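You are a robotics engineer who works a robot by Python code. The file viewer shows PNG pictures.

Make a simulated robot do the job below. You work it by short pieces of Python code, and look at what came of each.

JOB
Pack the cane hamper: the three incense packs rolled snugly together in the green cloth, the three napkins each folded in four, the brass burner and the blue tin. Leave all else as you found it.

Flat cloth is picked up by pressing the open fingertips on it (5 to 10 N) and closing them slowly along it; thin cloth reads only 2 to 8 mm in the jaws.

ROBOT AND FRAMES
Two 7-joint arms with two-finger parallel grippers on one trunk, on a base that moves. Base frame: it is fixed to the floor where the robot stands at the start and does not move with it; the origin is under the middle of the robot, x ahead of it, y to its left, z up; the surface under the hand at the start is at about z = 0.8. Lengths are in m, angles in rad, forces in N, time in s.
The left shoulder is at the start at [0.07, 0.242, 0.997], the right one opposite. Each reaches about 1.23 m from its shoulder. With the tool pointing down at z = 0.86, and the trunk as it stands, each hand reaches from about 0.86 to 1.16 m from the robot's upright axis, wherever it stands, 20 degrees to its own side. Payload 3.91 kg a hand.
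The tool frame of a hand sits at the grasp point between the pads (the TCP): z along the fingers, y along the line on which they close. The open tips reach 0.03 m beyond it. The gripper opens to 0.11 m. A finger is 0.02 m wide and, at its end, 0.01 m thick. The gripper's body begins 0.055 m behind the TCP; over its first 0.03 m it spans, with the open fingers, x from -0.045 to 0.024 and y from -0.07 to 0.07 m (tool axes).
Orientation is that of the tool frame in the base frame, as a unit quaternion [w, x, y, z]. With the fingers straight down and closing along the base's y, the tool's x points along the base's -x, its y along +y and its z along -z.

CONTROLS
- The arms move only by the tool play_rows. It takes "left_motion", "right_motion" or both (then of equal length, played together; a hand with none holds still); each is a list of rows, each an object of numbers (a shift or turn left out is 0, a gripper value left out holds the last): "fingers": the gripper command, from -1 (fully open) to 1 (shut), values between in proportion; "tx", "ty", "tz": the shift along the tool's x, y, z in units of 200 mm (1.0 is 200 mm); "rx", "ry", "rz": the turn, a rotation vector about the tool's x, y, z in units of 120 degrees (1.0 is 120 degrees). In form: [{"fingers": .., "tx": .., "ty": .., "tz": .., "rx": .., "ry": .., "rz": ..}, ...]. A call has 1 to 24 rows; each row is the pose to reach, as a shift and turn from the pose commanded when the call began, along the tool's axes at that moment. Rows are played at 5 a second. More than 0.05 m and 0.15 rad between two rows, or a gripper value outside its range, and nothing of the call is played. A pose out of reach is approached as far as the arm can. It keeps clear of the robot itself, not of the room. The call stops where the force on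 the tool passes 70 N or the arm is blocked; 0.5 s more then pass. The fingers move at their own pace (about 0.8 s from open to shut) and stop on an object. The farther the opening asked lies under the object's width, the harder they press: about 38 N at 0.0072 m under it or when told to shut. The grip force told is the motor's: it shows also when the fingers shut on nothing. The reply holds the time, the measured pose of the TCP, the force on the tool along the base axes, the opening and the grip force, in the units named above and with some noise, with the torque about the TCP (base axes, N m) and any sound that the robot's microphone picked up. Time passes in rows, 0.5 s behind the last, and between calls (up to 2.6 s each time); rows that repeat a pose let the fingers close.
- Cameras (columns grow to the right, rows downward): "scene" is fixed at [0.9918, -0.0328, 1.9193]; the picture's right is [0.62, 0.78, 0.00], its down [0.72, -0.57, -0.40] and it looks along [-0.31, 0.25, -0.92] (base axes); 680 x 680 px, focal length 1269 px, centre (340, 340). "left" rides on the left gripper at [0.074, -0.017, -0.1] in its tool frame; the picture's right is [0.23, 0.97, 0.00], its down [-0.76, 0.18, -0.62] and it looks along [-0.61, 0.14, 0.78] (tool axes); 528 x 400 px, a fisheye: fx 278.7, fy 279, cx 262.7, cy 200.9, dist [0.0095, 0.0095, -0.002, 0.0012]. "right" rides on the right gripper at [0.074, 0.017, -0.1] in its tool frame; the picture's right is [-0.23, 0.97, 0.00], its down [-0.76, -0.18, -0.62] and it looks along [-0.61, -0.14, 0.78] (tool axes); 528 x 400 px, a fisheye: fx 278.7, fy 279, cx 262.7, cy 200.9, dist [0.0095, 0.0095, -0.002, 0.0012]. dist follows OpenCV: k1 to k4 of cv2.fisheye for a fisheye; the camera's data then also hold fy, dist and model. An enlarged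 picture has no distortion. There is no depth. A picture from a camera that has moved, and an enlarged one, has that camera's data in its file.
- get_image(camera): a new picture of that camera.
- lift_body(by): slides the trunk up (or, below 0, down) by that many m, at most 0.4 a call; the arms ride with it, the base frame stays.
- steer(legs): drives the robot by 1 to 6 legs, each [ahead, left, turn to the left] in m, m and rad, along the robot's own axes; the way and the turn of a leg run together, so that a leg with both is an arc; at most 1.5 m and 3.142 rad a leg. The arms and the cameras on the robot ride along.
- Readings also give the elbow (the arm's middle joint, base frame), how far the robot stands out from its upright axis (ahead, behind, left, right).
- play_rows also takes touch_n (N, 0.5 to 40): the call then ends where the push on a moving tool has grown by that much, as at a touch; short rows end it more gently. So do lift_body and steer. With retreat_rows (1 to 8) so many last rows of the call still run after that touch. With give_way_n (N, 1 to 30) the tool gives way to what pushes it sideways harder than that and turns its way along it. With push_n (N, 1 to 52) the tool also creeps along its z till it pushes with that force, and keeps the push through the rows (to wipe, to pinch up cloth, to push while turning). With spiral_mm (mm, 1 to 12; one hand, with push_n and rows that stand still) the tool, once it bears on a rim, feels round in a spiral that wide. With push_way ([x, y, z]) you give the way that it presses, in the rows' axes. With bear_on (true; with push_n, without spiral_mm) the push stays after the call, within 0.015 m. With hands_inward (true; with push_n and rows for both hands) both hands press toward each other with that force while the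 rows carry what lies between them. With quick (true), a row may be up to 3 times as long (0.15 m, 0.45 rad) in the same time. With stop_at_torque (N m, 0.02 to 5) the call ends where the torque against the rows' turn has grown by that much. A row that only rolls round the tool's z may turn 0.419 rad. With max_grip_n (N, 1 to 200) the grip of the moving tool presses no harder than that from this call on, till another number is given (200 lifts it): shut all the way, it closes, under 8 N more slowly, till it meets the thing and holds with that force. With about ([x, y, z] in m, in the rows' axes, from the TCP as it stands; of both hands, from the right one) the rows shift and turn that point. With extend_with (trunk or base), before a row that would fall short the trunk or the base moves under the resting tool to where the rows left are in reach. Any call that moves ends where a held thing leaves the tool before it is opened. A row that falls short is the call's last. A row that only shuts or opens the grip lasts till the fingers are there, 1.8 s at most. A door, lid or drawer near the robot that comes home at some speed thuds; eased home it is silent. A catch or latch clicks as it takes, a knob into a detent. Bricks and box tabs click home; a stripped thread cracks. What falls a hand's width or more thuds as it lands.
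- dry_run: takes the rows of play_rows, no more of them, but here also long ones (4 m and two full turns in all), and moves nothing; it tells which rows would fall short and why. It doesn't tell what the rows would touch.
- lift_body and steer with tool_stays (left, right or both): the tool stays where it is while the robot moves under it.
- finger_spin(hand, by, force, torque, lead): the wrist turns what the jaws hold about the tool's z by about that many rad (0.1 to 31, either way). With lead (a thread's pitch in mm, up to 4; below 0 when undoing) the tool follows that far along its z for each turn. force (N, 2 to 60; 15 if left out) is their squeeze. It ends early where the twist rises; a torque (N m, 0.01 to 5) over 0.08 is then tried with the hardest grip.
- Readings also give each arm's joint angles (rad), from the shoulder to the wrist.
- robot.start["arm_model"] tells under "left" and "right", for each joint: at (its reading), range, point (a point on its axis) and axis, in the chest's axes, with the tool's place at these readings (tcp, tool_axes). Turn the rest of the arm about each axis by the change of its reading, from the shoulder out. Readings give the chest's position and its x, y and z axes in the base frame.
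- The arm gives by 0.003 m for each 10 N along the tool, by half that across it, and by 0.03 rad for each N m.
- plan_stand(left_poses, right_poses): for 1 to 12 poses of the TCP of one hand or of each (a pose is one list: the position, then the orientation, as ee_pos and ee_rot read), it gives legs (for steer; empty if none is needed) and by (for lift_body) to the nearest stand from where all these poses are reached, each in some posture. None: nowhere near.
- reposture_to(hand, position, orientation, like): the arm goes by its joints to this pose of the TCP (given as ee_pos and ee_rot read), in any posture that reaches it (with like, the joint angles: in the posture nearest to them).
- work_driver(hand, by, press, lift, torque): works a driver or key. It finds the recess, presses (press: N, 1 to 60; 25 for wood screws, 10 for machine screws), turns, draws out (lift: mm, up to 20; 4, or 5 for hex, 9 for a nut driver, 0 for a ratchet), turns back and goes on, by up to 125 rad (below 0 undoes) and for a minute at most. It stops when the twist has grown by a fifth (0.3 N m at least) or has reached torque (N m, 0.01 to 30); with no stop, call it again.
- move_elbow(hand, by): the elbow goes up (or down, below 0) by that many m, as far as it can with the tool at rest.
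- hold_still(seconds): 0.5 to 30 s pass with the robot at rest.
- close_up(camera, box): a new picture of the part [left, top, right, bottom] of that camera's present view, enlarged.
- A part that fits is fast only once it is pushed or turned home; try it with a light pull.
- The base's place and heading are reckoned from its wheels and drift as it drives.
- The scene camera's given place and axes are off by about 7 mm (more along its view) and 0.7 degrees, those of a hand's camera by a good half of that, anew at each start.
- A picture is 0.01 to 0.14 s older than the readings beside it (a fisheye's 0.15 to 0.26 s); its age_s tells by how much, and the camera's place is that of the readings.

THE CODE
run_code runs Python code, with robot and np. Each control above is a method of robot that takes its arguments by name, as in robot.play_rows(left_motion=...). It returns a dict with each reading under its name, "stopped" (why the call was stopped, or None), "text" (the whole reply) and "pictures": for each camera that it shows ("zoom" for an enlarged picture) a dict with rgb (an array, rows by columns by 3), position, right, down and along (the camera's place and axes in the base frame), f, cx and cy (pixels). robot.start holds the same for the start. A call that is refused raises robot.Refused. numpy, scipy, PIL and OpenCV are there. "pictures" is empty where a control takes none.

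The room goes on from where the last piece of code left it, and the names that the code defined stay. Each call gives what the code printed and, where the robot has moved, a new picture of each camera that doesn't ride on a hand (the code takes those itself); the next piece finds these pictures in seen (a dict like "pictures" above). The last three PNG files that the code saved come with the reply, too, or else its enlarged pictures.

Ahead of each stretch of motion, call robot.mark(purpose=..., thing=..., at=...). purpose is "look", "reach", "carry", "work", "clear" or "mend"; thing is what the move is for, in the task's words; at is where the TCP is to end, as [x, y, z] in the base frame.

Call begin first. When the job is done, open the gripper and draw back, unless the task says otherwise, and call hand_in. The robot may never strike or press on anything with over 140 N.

Request:
begin()

```text
The code runs in /workdir/runs/start0.
clock: 0.0
left_ee_pos: [0.5644, 0.3929, 0.9922]
left_ee_rot: [0.0, 0.0, 1.0, 0.0]
left_ft_force: [0.0, 0.0, 0.0]
left_torque: [0.0, 0.0, 0.0]
left_width: 0.11
left_gripper_force: 0.0
left_joint angles: [2.231, 1.293, -1.89, 2.196, 1.89, -1.723, 0.899]
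left_elbow: [0.221, 0.753, 1.1]
right_ee_pos: [0.6414, -0.017, 1.038]
right_ee_rot: [-0.001, 0.0, 1.0, -0.001]
right_ft_force: [0.0, 0.0, 0.0]
right_torque: [0.0, 0.0, 0.0]
right_width: 0.11
right_gripper_force: 0.1
right_joint angles: [1.897, 0.565, -1.487, 1.943, -1.223, 1.705, -1.728]
right_elbow: [0.52, -0.501, 1.153]
trunk travel left (down, up): [-0.442, 0.498]
robot x, y, heading: [0.0025, -0.0015, 0.0]
stands out: [0.69, 0.27, 0.84, 0.58]
chest position: [0.0081, 0.0025, 0.9966]
chest axes: [[1.0, -0.0001, -0.0081], [0.0001, 1.0, -0.0025], [0.0081, 0.0025, 1.0]]
at 0 s; pictures: scene
```

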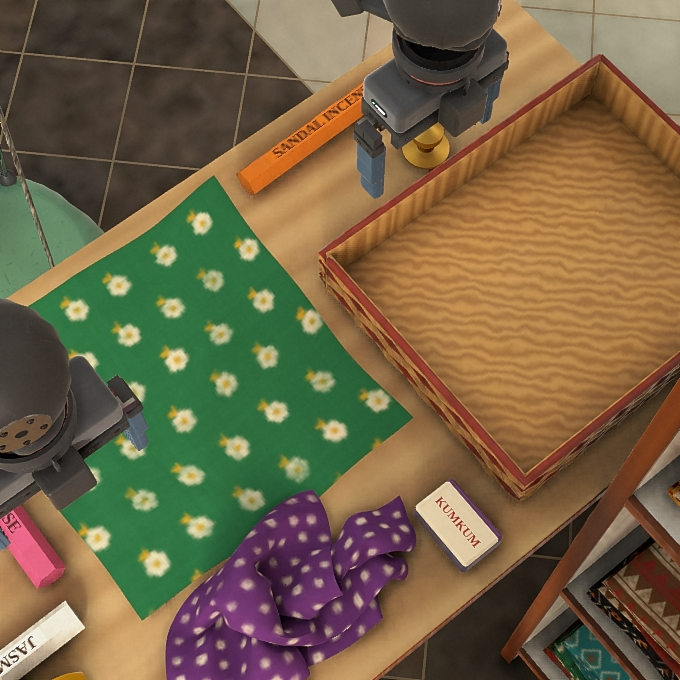

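```python
from PIL import Image
print(robot.start.keys())
print(robot.start['text'] if 'text' in robot.start else '')
for c in ['left','right']:
    r=robot.get_image(camera=c)
    p=r['pictures'][c]
    print({k:v for k,v in p.items() if k!='rgb'})
    Image.fromarray(p['rgb']).resize((1056,800),Image.LANCZOS).save(f'{c}.png')
print(r['text'])
print(robot.start['arm_model'])
p=robot.start['pictures']['scene']
print({k:v for k,v in p.items() if k!='rgb'})
```

```text
dict_keys(['stopped', 'text', 'clock', 'left_ee_pos', 'left_ee_rot', 'left_ft_force', 'left_torque', 'left_width', 'left_gripper_force', 'left_joint angles', 'left_elbow', 'right_ee_pos', 'right_ee_rot', 'right_ft_force', 'right_torque', 'right_width', 'right_gripper_force', 'right_joint angles', 'right_elbow', 'trunk travel left (down, up)', 'robot x, y, heading', 'stands out', 'chest position', 'chest axes', 'pictures', 'arm_model'])
clock: 0.0
left_ee_pos: [0.5644, 0.3929, 0.9922]
left_ee_rot: [0.0, 0.0, 1.0, 0.0]
left_ft_force: [0.0, 0.0, 0.0]
left_torque: [0.0, 0.0, 0.0]
left_width: 0.11
left_gripper_force: 0.0
left_joint angles: [2.231, 1.293, -1.89, 2.196, 1.89, -1.723, 0.899]
left_elbow: [0.221, 0.753, 1.1]
right_ee_pos: [0.6414, -0.017, 1.038]
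right_ee_rot: [-0.001, 0.0, 1.0, -0.001]
right_ft_force: [0.0, 0.0, 0.0]
right_torque: [0.0, 0.0, 0.0]
right_width: 0.11
right_gripper_force: 0.1
right_joint angles: [1.897, 0.565, -1.487, 1.943, -1.223, 1.705, -1.728]
right_elbow: [0.52, -0.501, 1.153]
trunk travel left (down, up): [-0.442, 0.498]
robot x, y, heading: [0.0025, -0.0015, 0.0]
stands out: [0.69, 0.27, 0.84, 0.58]
chest position: [0.0081, 0.0025, 0.9966]
chest axes: [[1.0, -0.0001, -0.0081], [0.0001, 1.0, -0.0025], [0.0081, 0.0025, 1.0]]
{'position': array([0.4902, 0.3756, 1.0924]), 'right': array([-2.289e-01,  9.735e-01,  4.000e-04]), 'down': array([0.7614, 0.1788, 0.6231]), 'along': array([ 0.6065,  0.143 , -0.7822]), 'f': 278.7, 'cx': 262.7, 'cy': 200.9, 'fy': 279.0, 'dist': array([ 0.0095,  0.0095, -0.002 ,  0.0012]), 'model': 'fisheye', 'age_s': 0.16}
{'position': array([5.6890e-01, 6.0000e-04, 1.1388e+00]), 'right': array([ 2.263e-01,  9.741e-01, -9.000e-04]), 'down': array([ 0.7628, -0.1766,  0.6221]), 'along': array([ 0.6057, -0.1415, -0.783 ]), 'f': 278.7, 'cx': 262.7, 'cy': 200.9, 'fy': 279.0, 'dist': array([ 0.0095,  0.0095, -0.002 ,  0.0012]), 'model': 'fisheye', 'age_s': 0.162}
taken
{'left': {'at': [2.22966, 1.29259, -1.89037, 2.19493, 1.89054, -1.72177, 0.89815], 'range': [[-1.15192, 2.96706], [-0.40143, 2.56563], [-2.56563, 2.56563], [0.03491, 2.51327], [-2.86234, 2.86234], [-2.00713, 2.00713], [-3.00197, 3.00197]], 'point': [[0.0619, 0.1534, 0.0016], [0.0619, 0.24, 0.0018], [0.0969, 0.3959, 0.0298], [0.2124, 0.7501, 0.1068], [0.3367, 0.6498, 0.1439], [0.545, 0.3871, 0.1972], [0.5459, 0.3873, 0.1422]], 'axis': [[0.0, -1.0, -0.0025], [-0.6186, -0.002, 0.7857], [-0.2157, -0.9611, -0.1723], [0.35, 0.0886, -0.9325], [-0.6137, 0.7738, -0.1569], [-0.7819, -0.6233, -0.0157], [-0.0163, -0.0047, 0.9999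]], 'slides': [False, False, False, False, False, False, False], 'tcp': [0.5481, 0.388, 0.0072], 'tool_axes': [[-0.9999, -0.0003, -0.0163], [-0.0004, 1.0, 0.0047], [0.0163, 0.0047, -0.9999]]}, 'right': {'at': [1.8977, 0.56549, -1.48615, 1.94308, -1.22278, 1.70466, -1.72805], 'range': [[-1.15192, 2.96706], [-0.40143, 2.56563], [-2.56563, 2.56563], [0.03491, 2.51327], [-2.86234, 2.86234], [-2.00713, 2.00713], [-3.00197, 3.00197]], 'point': [[0.0619, -0.1584, 0.0008], [0.0619, -0.245, 0.0006], [0.1913, -0.3321, 0.0454], [0.5108, -0.504, 0.1596], [0.5694, -0.3549, 0.1949], [0.6216, -0.0228, 0.2422], [0.6224, -0.0226, 0.1872]], 'axis': [[0.0, -1.0, -0.0025], [0.3288, 0.0024, -0.9444], [0.7974, -0.5365, 0.2762], [-0.3704, -0.0737, 0.926], [0.1538, 0.9782, 0.1393], [-0.9875, 0.1573, -0.0142], [0.015, 0.0036, -0.9999]], 'slides': [False, False, False, False, False, False, False], 'tcp': [0.6244, -0.0221, 0.0522], 'tool_axes': [[-0.9999, 0.0006, -0.015], [0.0006, 1.0, 0.0036], [0.015, 0.0036, -0.9999]]}}
{'position': array([ 0.9918, -0.0328,  1.9193]), 'right': array([0.6215, 0.7834, 0.    ]), 'down': array([ 0.7197, -0.5709, -0.3952]), 'along': array([-0.3096,  0.2456, -0.9186]), 'f': 1268.9, 'cx': 340.0, 'cy': 340.0, 'age_s': 0.034}
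at 0 s; pictures: left.png, right.png
```

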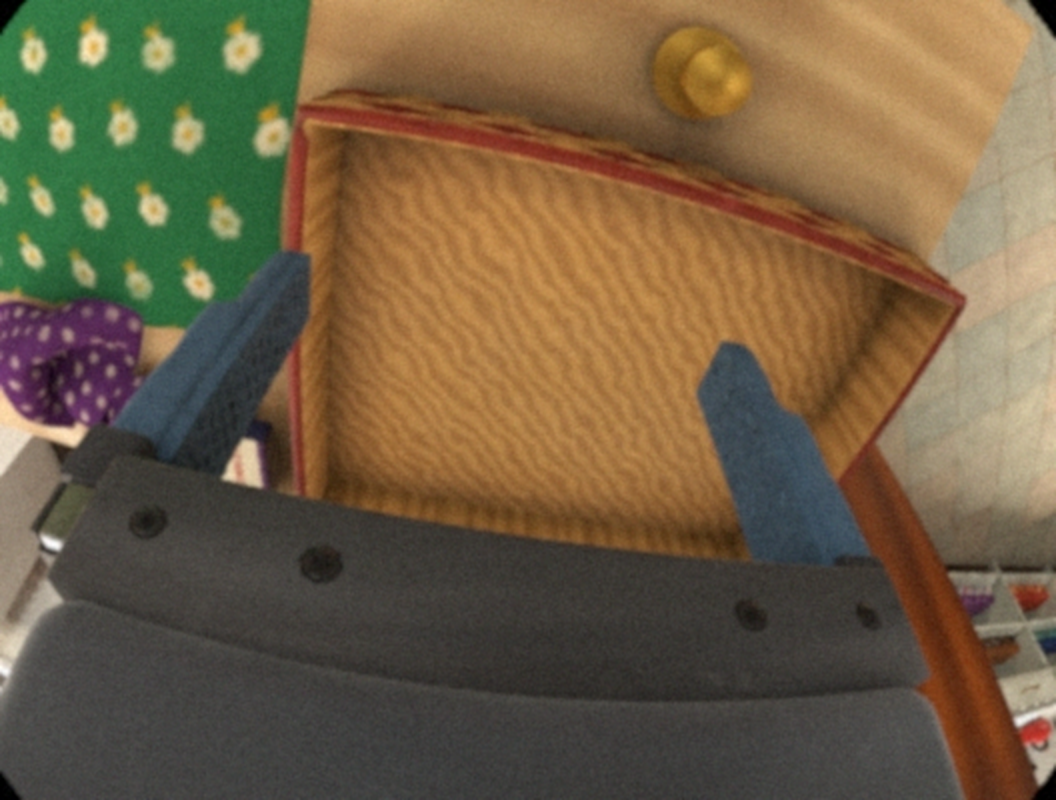

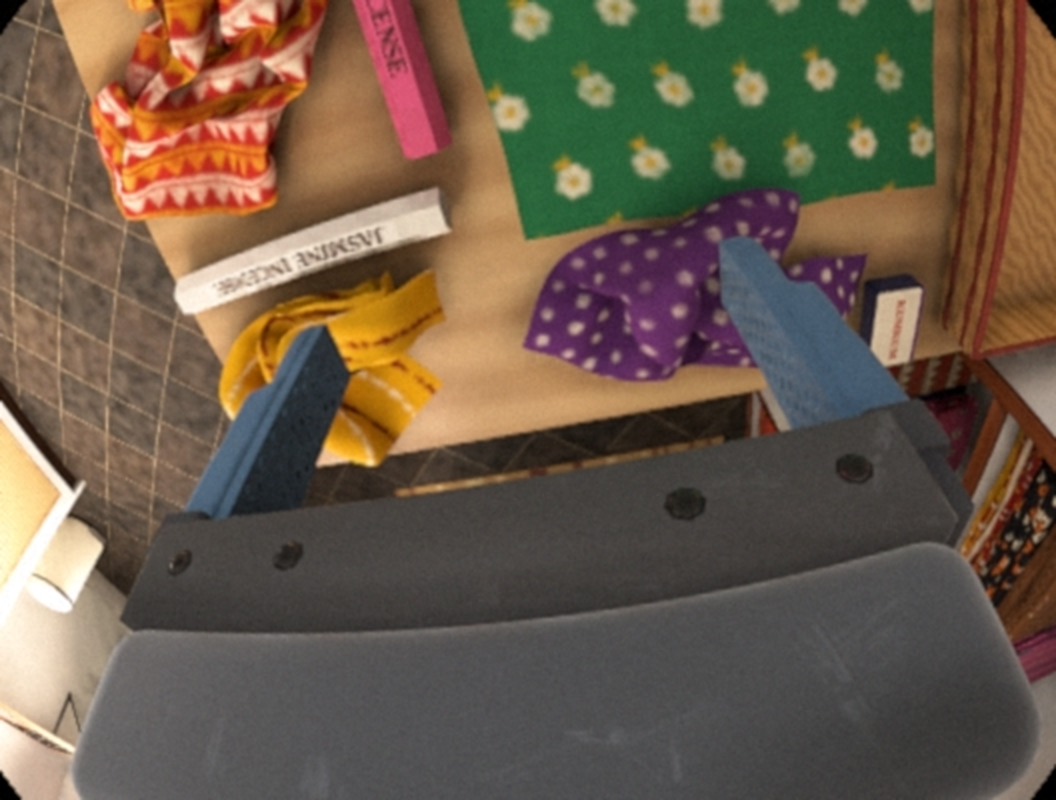

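```python
import cv2
from PIL import Image, ImageDraw
from scipy.spatial.transform import Rotation as Rot
def proj(p,P):
    P=np.asarray(P,float); d=P-p['position']
    x=d@p['right']; y=d@p['down']; z=d@p['along']
    if p.get('model')=='fisheye':
        r=np.hypot(x,y)+1e-12; th=np.arctan2(r,z); k=p['dist']
        td=th*(1+k[0]*th**2+k[1]*th**4+k[2]*th**6+k[3]*th**8)
        return np.stack([p['cx']+p['f']*td*x/r, p['cy']+p.get('fy',p['f'])*td*y/r],-1)
    return np.stack([p['cx']+p['f']*x/z, p['cy']+p['f']*y/z],-1)
def ray(p,u,v):
    a=(u-p['cx'])/p['f']; b=(v-p['cy'])/p.get('fy',p['f'])
    if p.get('model')=='fisheye':
        td=np.hypot(a,b)+1e-12; k=p['dist']; th=td
        for _ in range(20): th=td/(1+k[0]*th**2+k[1]*th**4+k[2]*th**6+k[3]*th**8)
        d=np.sin(th)*(a/td*p['right']+b/td*p['down'])+np.cos(th)*p['along']
    else: d=a*p['right']+b*p['down']+p['along']
    return d/np.linalg.norm(d)
def unproj(p,u,v,z=0.8):
    d=ray(p,u,v); return p['position']+d*(z-p['position'][2])/d[2]
def tri(obs):
    A=np.zeros((3,3));b=np.zeros(3)
    for p,u,v in obs:
        d=ray(p,u,v);M=np.eye(3)-np.outer(d,d);A+=M;b+=M@p['position']
    X=np.linalg.solve(A,b)
    return X,[float(np.linalg.norm(np.cross(X-p['position'],ray(p,u,v)))) for p,u,v in obs]
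def ortho(p,xr=(0.3,1.0),yr=(-0.6,0.8),z=0.8,s=1000,name=None,grid=0.05):
    # picture: up = +x, left = +y (as seen by the robot)
    H=int(round((xr[1]-xr[0])*s));W=int(round((yr[1]-yr[0])*s))
    X=xr[1]-(np.arange(H)+.5)/s; Y=yr[1]-(np.arange(W)+.5)/s
    P=np.stack(np.broadcast_arrays(X[:,None],Y[None,:],z),-1)
    uv=proj(p,P).astype(np.float32)
    im=cv2.remap(np.ascontiguousarray(p['rgb']),uv[...,0],uv[...,1],cv2.INTER_CUBIC)
    if name:
        I=Image.fromarray(im);D=ImageDraw.Draw(I,'RGBA')
        for x in np.arange(np.ceil(xr[0]/grid-1e-6)*grid,xr[1],grid):
            v=(xr[1]-x)*s;D.line([(0,v),(W,v)],fill=(255,255,255,60));D.text((2,v-11),f'{x:.2f}',fill=(0,255,255,255))
        for y in np.arange(np.ceil(yr[0]/grid-1e-6)*grid,yr[1],grid):
            u=(yr[1]-y)*s;D.line([(u,0),(u,H)],fill=(255,255,255,60));D.text((u+2,2),f'{y:.2f}',fill=(0,255,255,255))
        I.save(name)
    return im
def pic(c): return robot.get_image(camera=c)['pictures'][c]
S0=pic('scene');L0=pic('left');R0=pic('right')
ortho(S0,name='oS.png');ortho(L0,name='oL.png');ortho(R0,name='oR.png')
```

```text
at 0 s; pictures: oS.png, oL.png, oR.png
```

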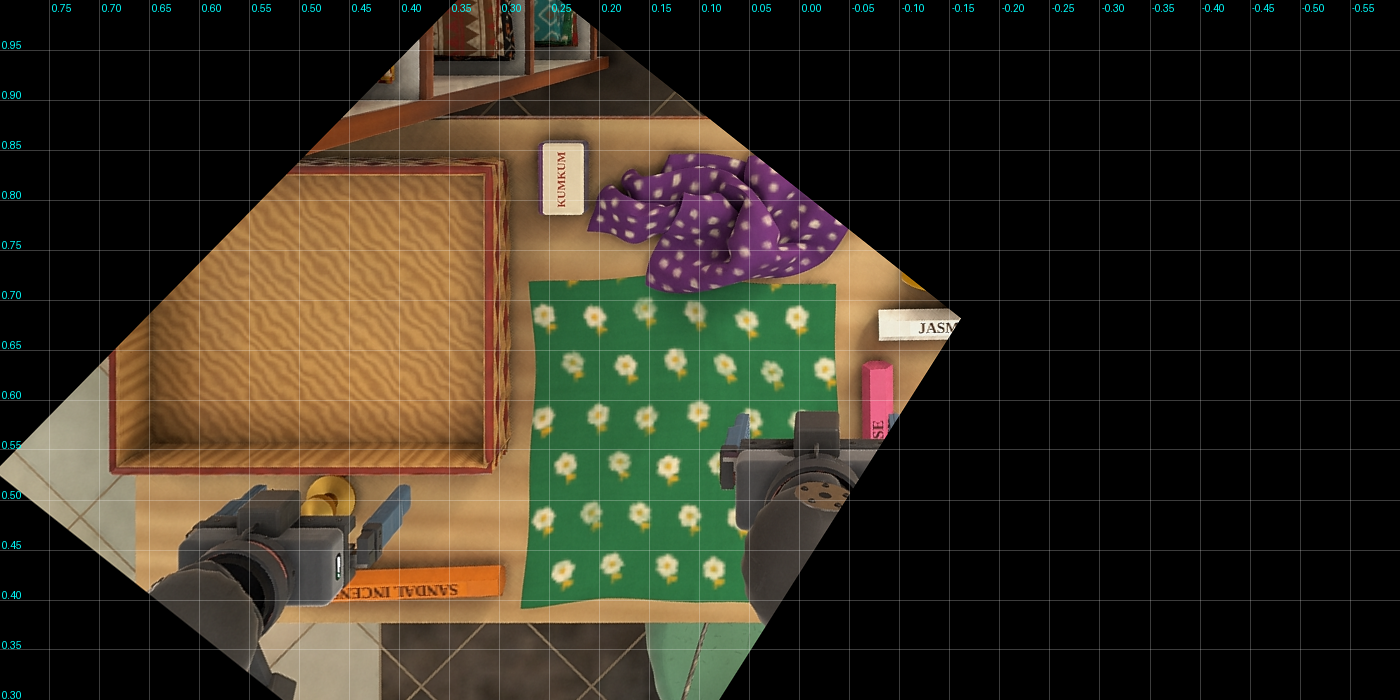

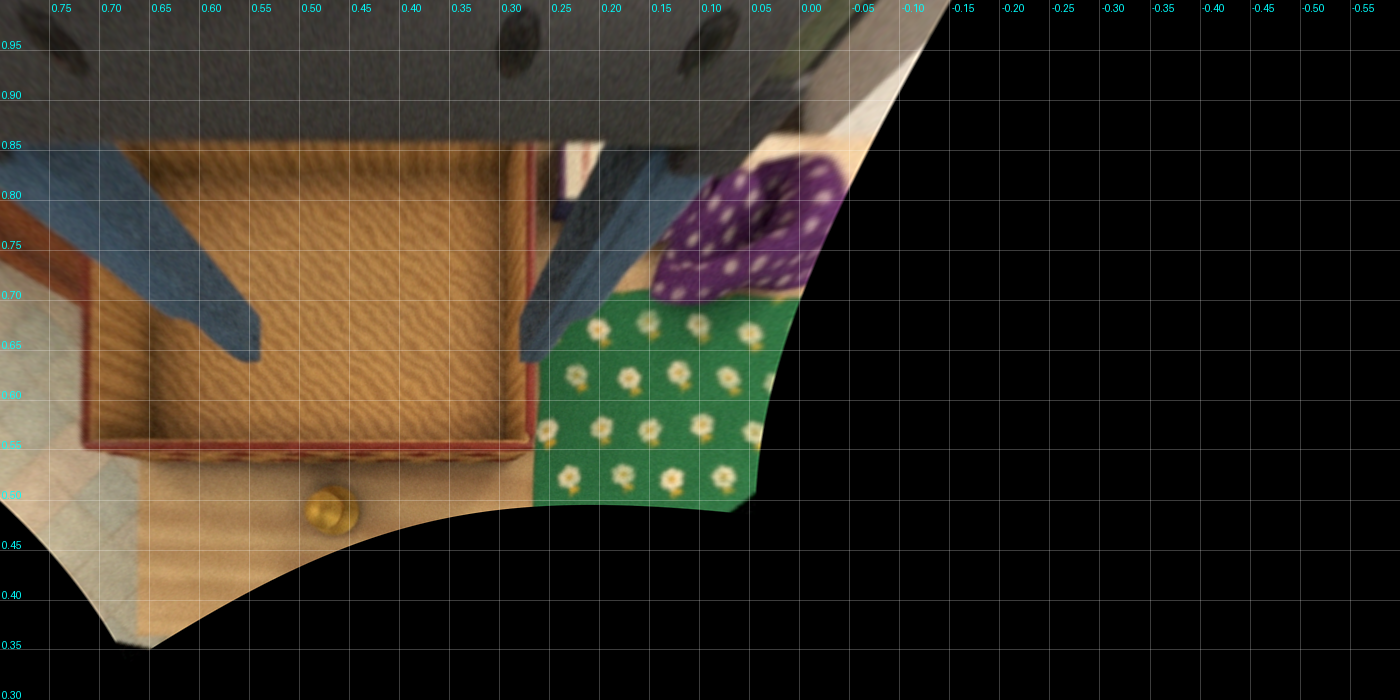

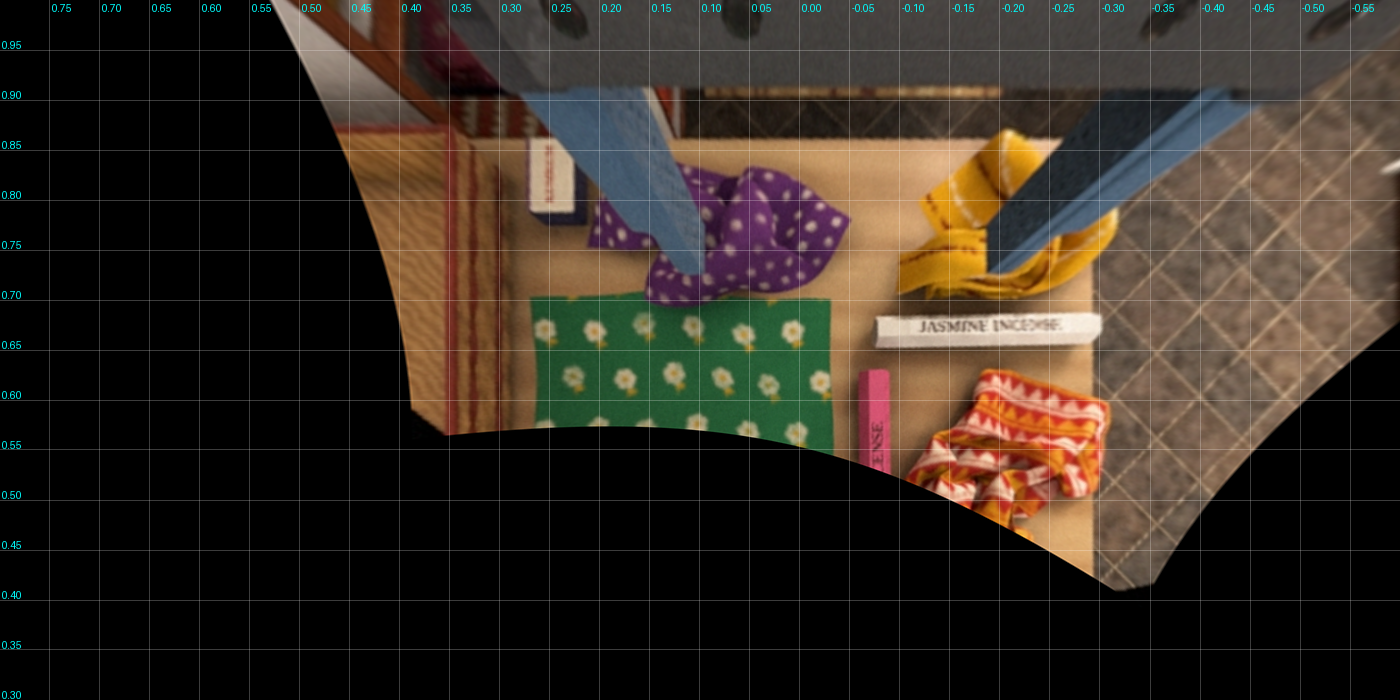

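```python
def zoom(c,box,name=None):
    r=robot.close_up(camera=c,box=[int(b) for b in box]); p=r['pictures']['zoom']
    if name: Image.fromarray(p['rgb']).save(name)
    return p
Z1=zoom('scene',[0,490,190,680],'z1.png')
Z2=zoom('scene',[220,20,480,280],'z2.png')
Z3=zoom('scene',[150,400,430,680],'z3.png')
print({k:v for k,v in Z1.items() if k!='rgb'},Z1['rgb'].shape)
```

```text
{'position': array([ 0.9918, -0.0328,  1.9193]), 'right': array([0.6215, 0.7834, 0.    ]), 'down': array([ 0.7197, -0.5709, -0.3952]), 'along': array([-0.3096,  0.2456, -0.9186]), 'f': 4541.3, 'cx': 1216.8, 'cy': -536.8, 'age_s': 0.034} (680, 680, 3)
at 0 s; pictures: z1.png, z2.png, z3.png
```

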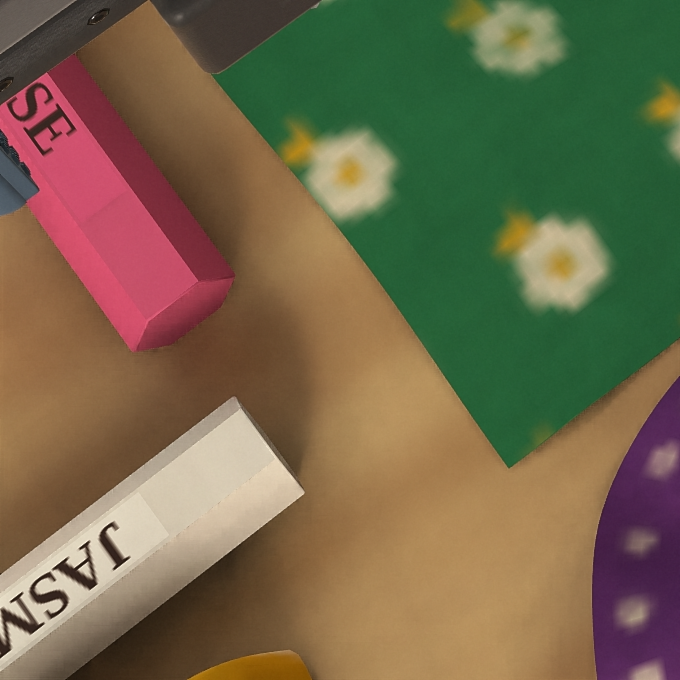

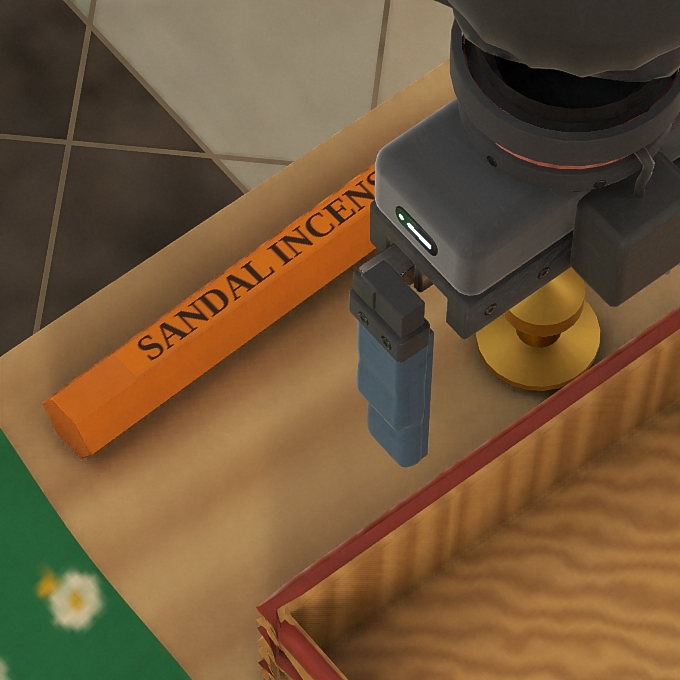

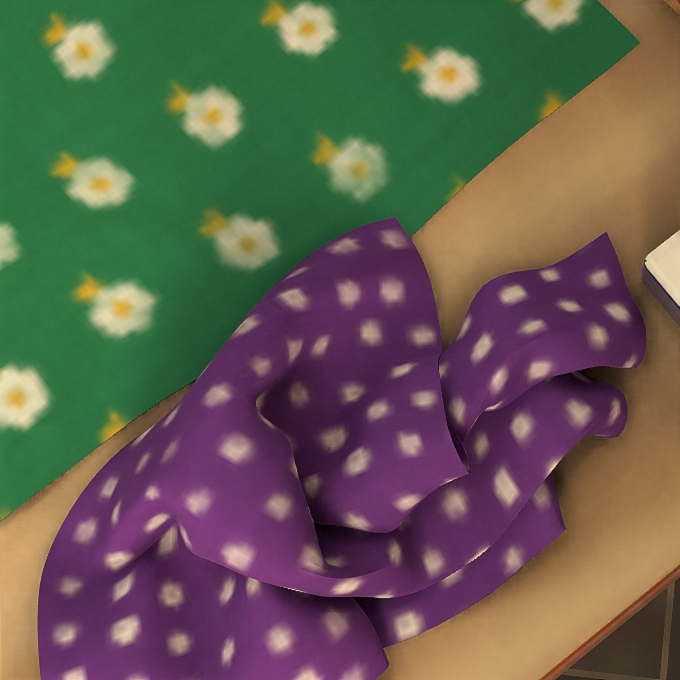

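```python
Z4=zoom('right',[30,0,250,165],'z4.png')
Z5=zoom('right',[70,80,270,240],'z5.png')
Z6=zoom('right',[250,70,490,220],'z6.png')
print({k:v for k,v in Z4.items() if k!='rgb'},Z4['rgb'].shape)
```

```text
{'position': array([5.6890e-01, 6.0000e-04, 1.1388e+00]), 'right': array([ 2.263e-01,  9.741e-01, -9.000e-04]), 'down': array([ 0.7628, -0.1766,  0.6221]), 'along': array([ 0.6057, -0.1415, -0.783 ]), 'f': 387.2, 'cx': 545.6, 'cy': 524.2, 'age_s': 0.162} (528, 528, 3)
at 0 s; pictures: z4.png, z5.png, z6.png
```

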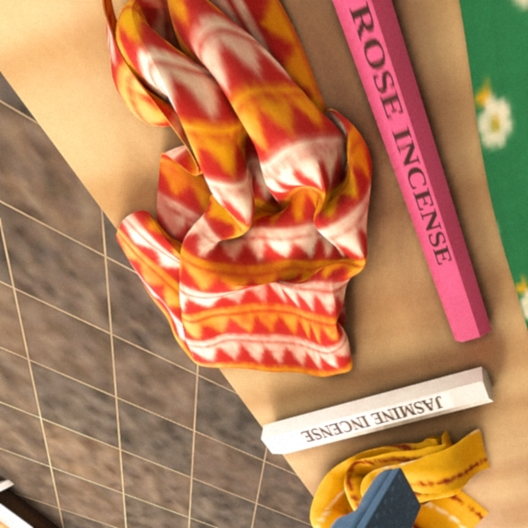

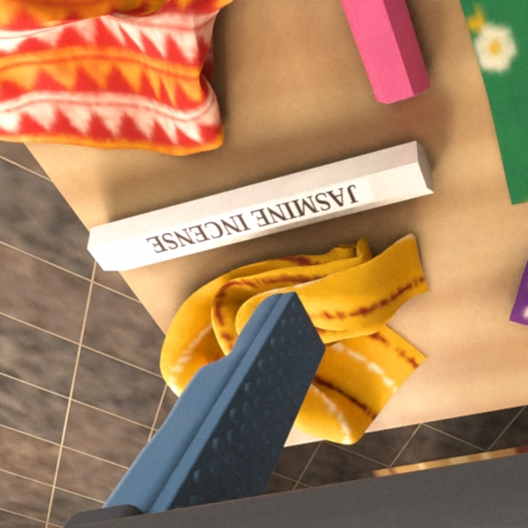

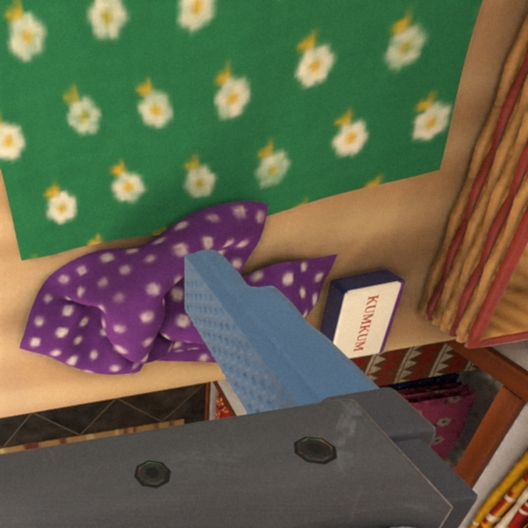

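```python
ZR=zoom('right',[60,0,300,130]); ZL=zoom('left',[130,0,400,120])
for Z in (ZR,ZL): print({k:v for k,v in Z.items() if k!='rgb'},Z['rgb'].shape)
ortho(ZR,xr=(0.33,0.8),yr=(-0.35,0.15),z=0.826,s=1800,name='a.png')
ortho(ZL,xr=(0.33,0.7),yr=(0.15,0.7),z=0.826,s=1800,name='b.png')
Image.fromarray(ZL['rgb']).save('c.png')
```

```text
{'position': array([5.6890e-01, 6.0000e-04, 1.1388e+00]), 'right': array([ 2.263e-01,  9.741e-01, -9.000e-04]), 'down': array([ 0.7628, -0.1766,  0.6221]), 'along': array([ 0.6057, -0.1415, -0.783 ]), 'f': 412.1, 'cx': 460.8, 'cy': 545.8, 'age_s': 0.162} (528, 528, 3)
{'position': array([0.4902, 0.3756, 1.0924]), 'right': array([-2.289e-01,  9.735e-01,  4.000e-04]), 'down': array([0.7614, 0.1788, 0.6231]), 'along': array([ 0.6065,  0.143 , -0.7822]), 'f': 409.0, 'cx': 258.3, 'cy': 521.6, 'age_s': 0.16} (528, 528, 3)
at 0 s; pictures: a.png, b.png, c.png
```

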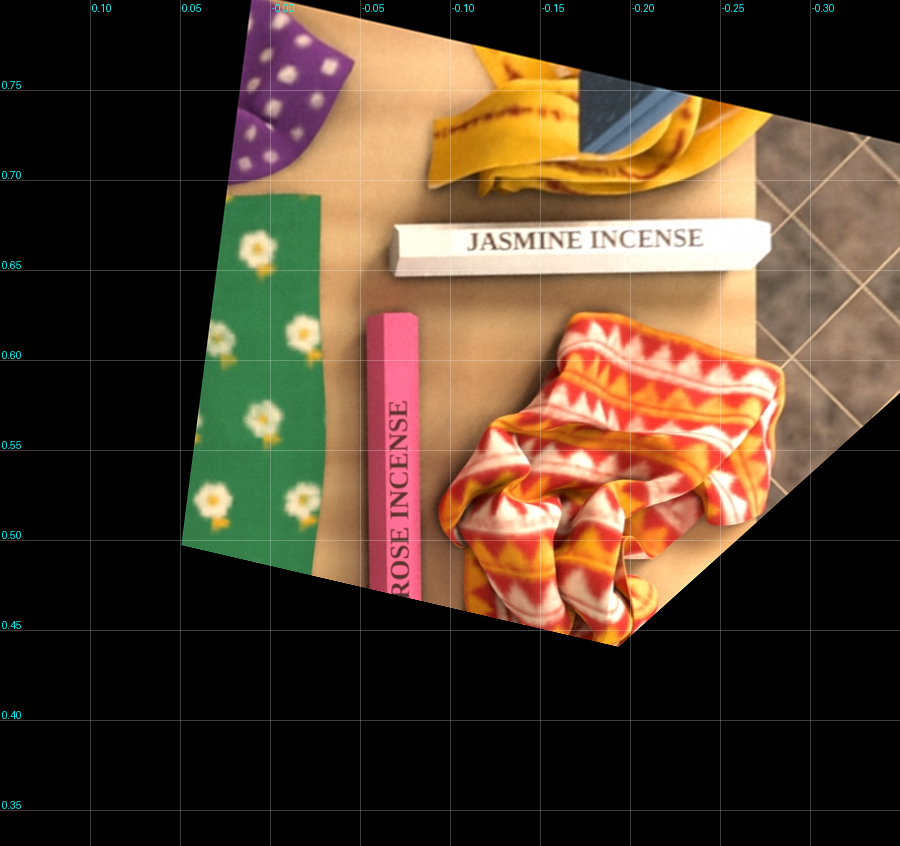

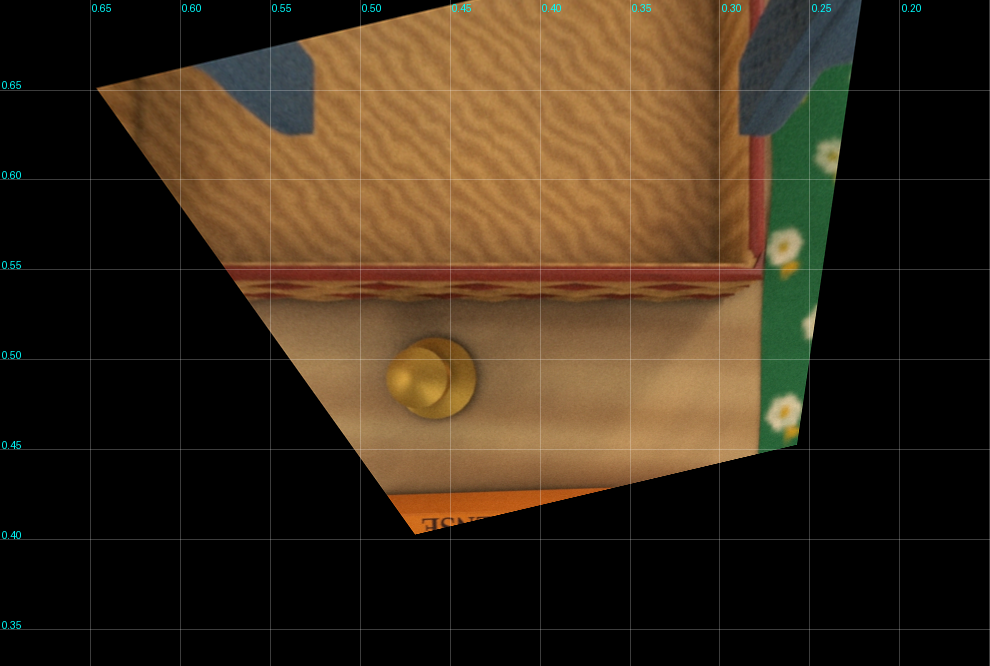

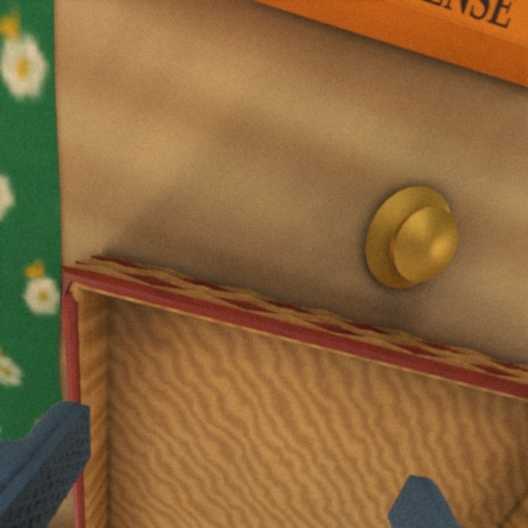

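```python
from scipy import ndimage as ndi
def daisies(p):
    xr=(0.39,0.70);yr=(-0.033,0.27);s=2000
    im=ortho(p,xr,yr,0.8,s).astype(float)
    r,g,b=im[...,0],im[...,1],im[...,2]
    m=(r>130)&(b>0.6*r)&(g>0.85*r)&(r>b)
    m=ndi.binary_fill_holes(ndi.binary_closing(m,iterations=3))
    l,n=ndi.label(m);out=[]
    for i in range(1,n+1):
        a=(l==i).sum()
        if 600<a<2200:
            v,u=ndi.center_of_mass(l==i); out.append([xr[1]-(v+.5)/s,yr[1]-(u+.5)/s,a])
    return np.array(out)
dS,dL,dR=daisies(S0),daisies(L0),daisies(R0)
np.set_printoptions(precision=4,suppress=True,linewidth=150)
for d in dS:
    s=f'{d[:2]}'
    for nm,D in (('L',dL),('R',dR)):
        k=np.argmin(np.linalg.norm(D[:,:2]-d[:2]+[0.013,0],axis=1))
        if np.linalg.norm(D[k,:2]-d[:2]+[0.013,0])<0.012: s+=f' {nm} {D[k,:2]-d[:2]}'
    print(s)
```

```text
[0.6896 0.1552] L [-0.0135 -0.0036]
[0.6878 0.1049] L [-0.0138 -0.0034]
[0.6847 0.2557] R [-0.0146 -0.001 ]
[0.6827 0.0032] R [-0.0142  0.0041]
[0.6834 0.2051] L [-0.0129 -0.0037] R [-0.0149 -0.0001]
[0.6795 0.0529] L [-0.0135 -0.0036] R [-0.0145  0.0029]
[0.6402 0.1245] L [-0.0131 -0.0034] R [-0.0138  0.0014]
[0.6373 0.2268] L [-0.0128 -0.0038]
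[0.635  0.0749] L [-0.013  -0.0036] R [-0.0134  0.0022]
[0.6345 0.1741] L [-0.0128 -0.0036] R [-0.0138  0.0003]
[ 0.631  -0.0238] R [-0.013   0.0025]
[0.6279 0.0278] R [-0.0133  0.0031]
[0.5879 0.1013] L [-0.013  -0.0035] R [-0.0113  0.0013]
[0.5848 0.2015] L [-0.0127 -0.0037]
[0.5825 0.1538] L [-0.0127 -0.0036]
[0.5818 0.2571] L [-0.0123 -0.0041]
[0.5808 0.046 ] L [-0.0133  0.0002] R [-0.0111  0.0054]
[0.5376 0.1803] L [-0.0126 -0.0036]
[0.536  0.0846] L [-0.0132 -0.0087]
[0.5355 0.2341] L [-0.0128 -0.0035]
[0.5335 0.1314] L [-0.0129 -0.0035]
[0.4869 0.2086]
[0.4867 0.1603]
[0.4842 0.1104]
[0.4814 0.2564]
[0.436  0.1883]
[0.4342 0.1327]
[0.4312 0.086 ]
[0.4286 0.2373]
at 0 s; pictures: none, as the robot has not moved
```

```python
SOFF=np.array([-0.013,-0.0015,0])
def fix(p):
    q=dict(p)
    if p['position'][2]>1.8 and not p.get('fixed'): q['position']=p['position']+SOFF; q['fixed']=True
    return q
def pic(c): return fix(robot.get_image(camera=c)['pictures'][c])
def zoom(c,box,name=None):
    p=fix(robot.close_up(camera=c,box=[int(b) for b in box])['pictures']['zoom'])
    if name: Image.fromarray(p['rgb']).save(name)
    return p
S0=fix(S0);Z1=fix(Z1);Z2=fix(Z2);Z3=fix(Z3)
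print('shelf foot',unproj(S0,508,657,0.0))
print('hamper rim near-right',tri([(S0,319,253),(L0,150,53)]))
print('hamper rim near-left',tri([(S0,601,55),(L0,483,149)]))
for uv in [(319,253),(601,55),(527,487),(335,257),(597,67),(527,476)]: print(uv,unproj(S0,*uv,0.865))
print('floor corners',unproj(S0,590,97,0.805),unproj(S0,345,268,.805))
print('sandal',[unproj(Z2,*uv,z) for uv,z in [((52,398),.825),((76,425),.825),((93,453),.8125)]])
print('rose',[unproj(Z1,*uv,z) for uv,z in [((150,320),.825),((199,281),.825),((234,277),.8125),((135,351),.8125)]])
print('jasm',[unproj(Z1,*uv,z) for uv,z in [((240,409),.825),((277,456),.825),((304,492),.8125),((235,397),.8125)]])
print('burner base',unproj(Z2,538,337,0.804), 'top',tri([(Z2,548,285),(ZL,433,242)]))
R0m=np.array([[-1.,0,0],[0,1,0],[0,0,-1]])
def ori(yaw=0,ty=0,tx=0):
    # yaw about z, then lean about base y (ty>0: wrist leans to +x), then about base x (tx>0: wrist leans to -y); degrees
    return (Rot.from_euler('x',tx,degrees=True)*Rot.from_euler('y',ty,degrees=True)*Rot.from_euler('z',yaw,degrees=True)).as_matrix()@R0m
def q2m(q): return Rot.from_quat([q[1],q[2],q[3],q[0]]).as_matrix()
def m2q(m):
    q=Rot.from_matrix(m).as_quat(); return [q[3],q[0],q[1],q[2]]
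last=robot.start
cmd={h:[np.array(last[h+'_ee_pos'],float),q2m(last[h+'_ee_rot']),-1.0] for h in ('left','right')}
def row(h,p,R,f=None):
    p0,Rc,_=cmd[h]; t=Rc.T@(np.asarray(p,float)-p0)/0.2; r=Rot.from_matrix(Rc.T@R).as_rotvec()/np.radians(120)
    d=dict(tx=t[0],ty=t[1],tz=t[2],rx=r[0],ry=r[1],rz=r[2])
    if f is not None: d['fingers']=f
    return {k:float(v) for k,v in d.items()}
def dry(L=None,R=None):
    kw={}
    if L: kw['left_motion']=[row('left',*k[:2]) for k in L]
    if R: kw['right_motion']=[row('right',*k[:2]) for k in R]
    r=robot.dry_run(**kw); print(r['text']); return r
r=dry(L=[([0.41,0.41,0.92],ori(-90)),([0.41,0.41,0.83],ori(-90)),([0.45,0.3,0.92],ori(-90)),([0.5,0.118,0.83],ori(-90)),([0.40,0.22,0.83],ori(-90)),([0.40,0.22,0.83],ori(0)),([0.7,0.22,0.83],ori(0)),([0.7,0.5,0.83],ori(-90))])
r=dry(R=[([0.52,-0.07,0.92],ori(0)),([0.52,-0.07,0.83],ori(0)),([0.5,0.118,0.83],ori(90)),([0.66,-0.17,0.83],ori(90)),([0.40,0.0,0.83],ori(90)),([0.40,0.0,0.83],ori(0)),([0.7,0.0,0.83],ori(0))])
```

```text
shelf foot [0.8892 0.3557 0.    ]
hamper rim near-right (array([0.5389, 0.2894, 0.8574]), [4.6880026722998534e-05, 4.6880026723006164e-05])
hamper rim near-left (array([0.5393, 0.6504, 0.8569]), [0.00017115285316435467, 0.00017115285316426048])
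(319, 253) [0.5421 0.2871 0.865 ]
(601, 55) [0.5425 0.6454 0.865 ]
(527, 487) [0.8316 0.2881 0.865 ]
(335, 257) [0.5547 0.2962 0.865 ]
(597, 67) [0.5506 0.6324 0.865 ]
(527, 476) [0.8242 0.2947 0.865 ]
floor corners [0.5492 0.6389 0.805 ] [0.5461 0.3152 0.805 ]
sandal [array([0.4056, 0.2932, 0.825 ]), array([0.4207, 0.2933, 0.825 ]), array([0.4282, 0.2948, 0.8125])]
rose [array([ 0.6264, -0.0851,  0.825 ]), array([ 0.6258, -0.0705,  0.825 ]), array([ 0.6263, -0.0637,  0.8125]), array([ 0.6265, -0.0928,  0.8125])]
jasm [array([ 0.658, -0.08 ,  0.825]), array([ 0.673 , -0.0793,  0.825 ]), array([ 0.6808, -0.0795,  0.8125]), array([ 0.6512, -0.0799,  0.8125])]
burner base [0.4906 0.4649 0.804 ] top (array([0.4877, 0.4697, 0.8327]), [0.0002555276101514595, 0.000255527610151609])
left hand would fall short: row 2, 3, 5, 6, 7 (row 2: joint 4 at its end (1 is at the shoulder); short by 0.089 m and 0.0 rad; another posture of the arm reaches the last pose; with extend_with the robot looks for a place from which the rows are in reach)
right hand would fall short: row 4, 5 (row 4: joint 7 at its end (1 is at the shoulder); short by 0.242 m and 0.0 rad; another posture of the arm reaches the last pose; with extend_with the robot looks for a place from which the rows are in reach)
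at 0 s; pictures: scene
```

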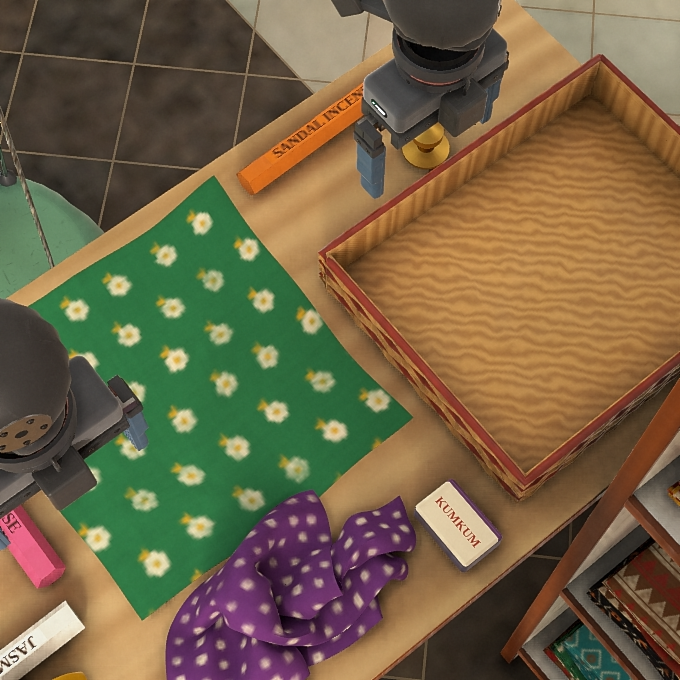

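```python
AM=robot.start['arm_model']
def fk(h,q,cp=None,cA=None):
    m=AM[h]; Rm=np.eye(3); t=np.zeros(3); pts=[];axs=[]
    for i in range(7):
        a=Rm@np.array(m['axis'][i]); a/=np.linalg.norm(a); p=Rm@np.array(m['point'][i])+t
        pts.append(p);axs.append(a)
        Q=Rot.from_rotvec(a*(q[i]-m['at'][i])).as_matrix()
        Rm=Q@Rm; t=Q@(t-p)+p
    tcp=Rm@np.array(m['tcp'])+t; T=Rm@np.array(m['tool_axes']).T
    cp=np.array(last['chest position']) if cp is None else cp
    cA=np.array(last['chest axes']).T if cA is None else cA
    return cA@tcp+cp, cA@T, np.array(pts)@cA.T+cp, np.array(axs)@cA.T
for h in ('left','right'):
    p,T,pts,axs=fk(h,last[h+'_joint angles']); print(p,pts[3],T.round(3).tolist())
from scipy.optimize import least_squares
def ik(h,p,R,q0,cp,ez=None):
    rg=np.array(AM[h]['range'])
    def f(q):
        P,T,pts,_=fk(h,q,cp,np.eye(3))
        mid=(q-rg.mean(1))/(rg[:,1]-rg[:,0])*2
        return np.r_[(P-p)*30,Rot.from_matrix(R.T@T).as_rotvec()*10,0.05*(q-q0),0.1*mid**3]
    s=least_squares(f,np.clip(q0,rg[:,0]+.02,rg[:,1]-.02),bounds=(rg[:,0]+.01,rg[:,1]-.01))
    P,T,pts,_=fk(h,s.x,cp,np.eye(3))
    return s.x,np.linalg.norm(P-p),pts[3]
tests={'left':[([0.41,0.41,0.83],ori(90)),([0.40,0.22,0.83],ori(0)),([0.40,0.22,0.83],ori(90,-30)),([0.5,0.2,0.83],ori(90,45)),([0.5,0.2,0.83],ori(-90)),([0.78,0.5,0.83],ori(90)),([0.8,0.2,0.83],ori(0))],
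'right':[([0.40,0.0,0.83],ori(0)),([0.40,0.0,0.83],ori(-90,-30)),([0.5,0.0,0.83],ori(90)),([0.5,0.0,0.83],ori(-90,45)),([0.45,-0.2,0.83],ori(0)),([0.8,0.2,0.83],ori(0))]}
for back,up in [(0,0.35),(0.12,0.2),(0.2,0.15)]:
    print('back',back,'up',up)
    cp=np.array([0.008-back,0.0025,0.9966+up])
    for h in tests:
        for p,R in tests[h]:
            q,e,el=ik(h,np.array(p),R,np.array(last[h+'_joint angles']),cp)
            print(h,p,q.round(2),round(e,3),el.round(2))
```

```text
[0.5558 0.3905 0.999 ] [0.2211 0.7529 1.0999] [[-1.0, -0.0, 0.009], [-0.0, 1.0, 0.004], [-0.009, 0.004, -1.0]]
[ 0.633  -0.0194  1.043 ] [ 0.5204 -0.5009  1.153 ] [[-1.0, 0.001, 0.006], [0.001, 1.0, -0.0], [-0.006, -0.0, -1.0]]
back 0 up 0.35
left [0.41, 0.41, 0.83] [ 1.    1.4  -1.79  2.28  0.94 -1.08  2.63] 0.0 [0.17 0.77 1.27]
left [0.4, 0.22, 0.83] [ 1.04  1.03 -1.86  2.36  0.83 -1.28  1.48] 0.0 [0.33 0.69 1.18]
left [0.4, 0.22, 0.83] [ 0.05  0.99 -0.98  2.45  0.05 -1.39  2.82] 0.0 [0.11 0.68 1.03]
left [0.5, 0.2, 0.83] [ 1.29  0.76 -2.    1.85  1.91 -1.42  2.55] 0.0 [0.46 0.59 1.22]
left [0.5, 0.2, 0.83] [ 1.23  0.91 -1.94  2.19  1.   -1.2  -0.14] 0.0 [0.4  0.65 1.22]
left [0.78, 0.5, 0.83] [ 1.25  1.01 -1.75  1.46  1.44 -1.11  2.07] 0.0 [0.37 0.68 1.24]
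left [0.8, 0.2, 0.83] [ 1.29  0.66 -1.79  1.53  1.36 -1.18  0.94] 0.0 [0.5  0.55 1.22]
right [0.4, 0.0, 0.83] [ 1.13  0.51 -1.93  2.23 -2.23  1.39 -1.28] 0.0 [ 0.51 -0.48  1.13]
right [0.4, 0.0, 0.83] [ 1.05  0.46 -2.03  2.31 -2.85  1.67  0.46] 0.0 [ 0.5  -0.45  1.09]
right [0.5, 0.0, 0.83] [ 1.44  0.41 -2.16  2.08 -2.02  1.09 -2.9 ] 0.0 [ 0.57 -0.43  1.27]
right [0.5, 0.0, 0.83] [ 1.21  0.46 -1.88  1.75 -1.21  1.4  -0.37] 0.0 [ 0.54 -0.45  1.16]
right [0.45, -0.2, 0.83] [ 1.07  0.97 -1.82  2.28 -2.23  1.29 -1.69] 0.0 [ 0.36 -0.67  1.18]
right [0.8, 0.2, 0.83] [ 1.27  0.03 -1.79  1.15 -1.75  1.25 -1.96] 0.0 [ 0.59 -0.22  1.18]
back 0.12 up 0.2
left [0.41, 0.41, 0.83] [ 1.39  1.37 -1.79  2.24  1.3  -1.29  2.48] 0.0 [0.09 0.77 1.17]
left [0.4, 0.22, 0.83] [ 1.43  1.02 -1.84  2.32  1.25 -1.34  1.35] 0.0 [0.26 0.68 1.15]
left [0.4, 0.22, 0.83] [ 0.72  1.06 -1.21  2.48  0.51 -1.5   2.91] 0.0 [0.16 0.7  0.99]
left [0.5, 0.2, 0.83] [ 1.57  0.71 -2.04  1.75  2.15 -1.57  2.47] 0.0 [0.38 0.57 1.19]
left [0.5, 0.2, 0.83] [ 1.5   0.89 -1.87  2.11  1.35 -1.29 -0.32] 0.0 [0.31 0.64 1.16]
left [0.78, 0.5, 0.83] [ 1.46  0.88 -1.76  1.25  1.59 -1.3   1.94] 0.0 [0.32 0.64 1.15]
left [0.8, 0.2, 0.83] [ 1.47  0.57 -1.77  1.31  1.56 -1.31  0.75] 0.0 [0.42 0.5  1.15]
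right [0.4, 0.0, 0.83] [ 1.44  0.54 -1.84  2.2  -1.85  1.37 -1.44] 0.0 [ 0.43 -0.49  1.13]
right [0.4, 0.0, 0.83] [ 1.33  0.52 -1.85  2.34 -2.49  1.61  0.33] 0.0 [ 0.42 -0.48  1.07]
right [0.5, 0.0, 0.83] [ 1.99  0.2  -2.45  2.04 -1.57  0.71 -2.99] 0.014 [ 0.45 -0.33  1.39]
right [0.5, 0.0, 0.83] [ 1.48  0.42 -1.9   1.65 -0.95  1.53 -0.47] 0.0 [ 0.45 -0.43  1.14]
right [0.45, -0.2, 0.83] [ 1.4   0.95 -1.78  2.22 -1.86  1.36 -1.83] 0.0 [ 0.29 -0.66  1.13]
right [0.8, 0.2, 0.83] [ 1.43 -0.06 -1.73  0.87 -1.58  1.37 -2.2 ] 0.0 [ 0.48 -0.17  1.12]
back 0.2 up 0.15
left [0.41, 0.41, 0.83] [ 1.52  1.28 -1.79  2.11  1.43 -1.35  2.42] 0.0 [0.06 0.75 1.13]
left [0.4, 0.22, 0.83] [ 1.55  0.97 -1.83  2.18  1.4  -1.35  1.24] 0.0 [0.21 0.67 1.13]
left [0.4, 0.22, 0.83] [ 0.98  1.04 -1.3   2.37  0.7  -1.46  2.88] 0.0 [0.13 0.69 0.99]
left [0.5, 0.2, 0.83] [ 1.63  0.64 -2.03  1.57  2.23 -1.68  2.38] 0.0 [0.32 0.54 1.17]
left [0.5, 0.2, 0.83] [ 1.57  0.84 -1.83  1.95  1.48 -1.33 -0.45] 0.0 [0.26 0.62 1.14]
left [0.78, 0.5, 0.83] [ 1.5   0.73 -1.74  0.97  1.65 -1.37  1.8 ] 0.0 [0.29 0.58 1.12]
left [0.8, 0.2, 0.83] [ 1.51  0.45 -1.74  1.04  1.63 -1.38  0.59] 0.0 [0.37 0.44 1.11]
right [0.4, 0.0, 0.83] [ 1.53  0.54 -1.8   2.07 -1.71  1.37 -1.59] 0.0 [ 0.35 -0.49  1.12]
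right [0.4, 0.0, 0.83] [ 1.42  0.55 -1.77  2.24 -2.36  1.53  0.2 ] 0.0 [ 0.34 -0.49  1.07]
right [0.5, 0.0, 0.83] [ 2.02  0.23 -2.41  1.97 -1.57  0.76 -2.99] 0.034 [ 0.36 -0.34  1.36]
right [0.5, 0.0, 0.83] [ 1.56  0.36 -1.91  1.47 -0.86  1.64 -0.57] 0.0 [ 0.39 -0.4   1.13]
right [0.45, -0.2, 0.83] [ 1.5   0.9  -1.76  2.07 -1.72  1.39 -1.95] 0.0 [ 0.24 -0.64  1.12]
right [0.8, 0.2, 0.83] [ 1.44 -0.27 -1.66  0.35 -1.56  1.44 -2.52] 0.0 [ 0.38 -0.06  1.08]
at 0 s; pictures: none, as the robot has not moved
```

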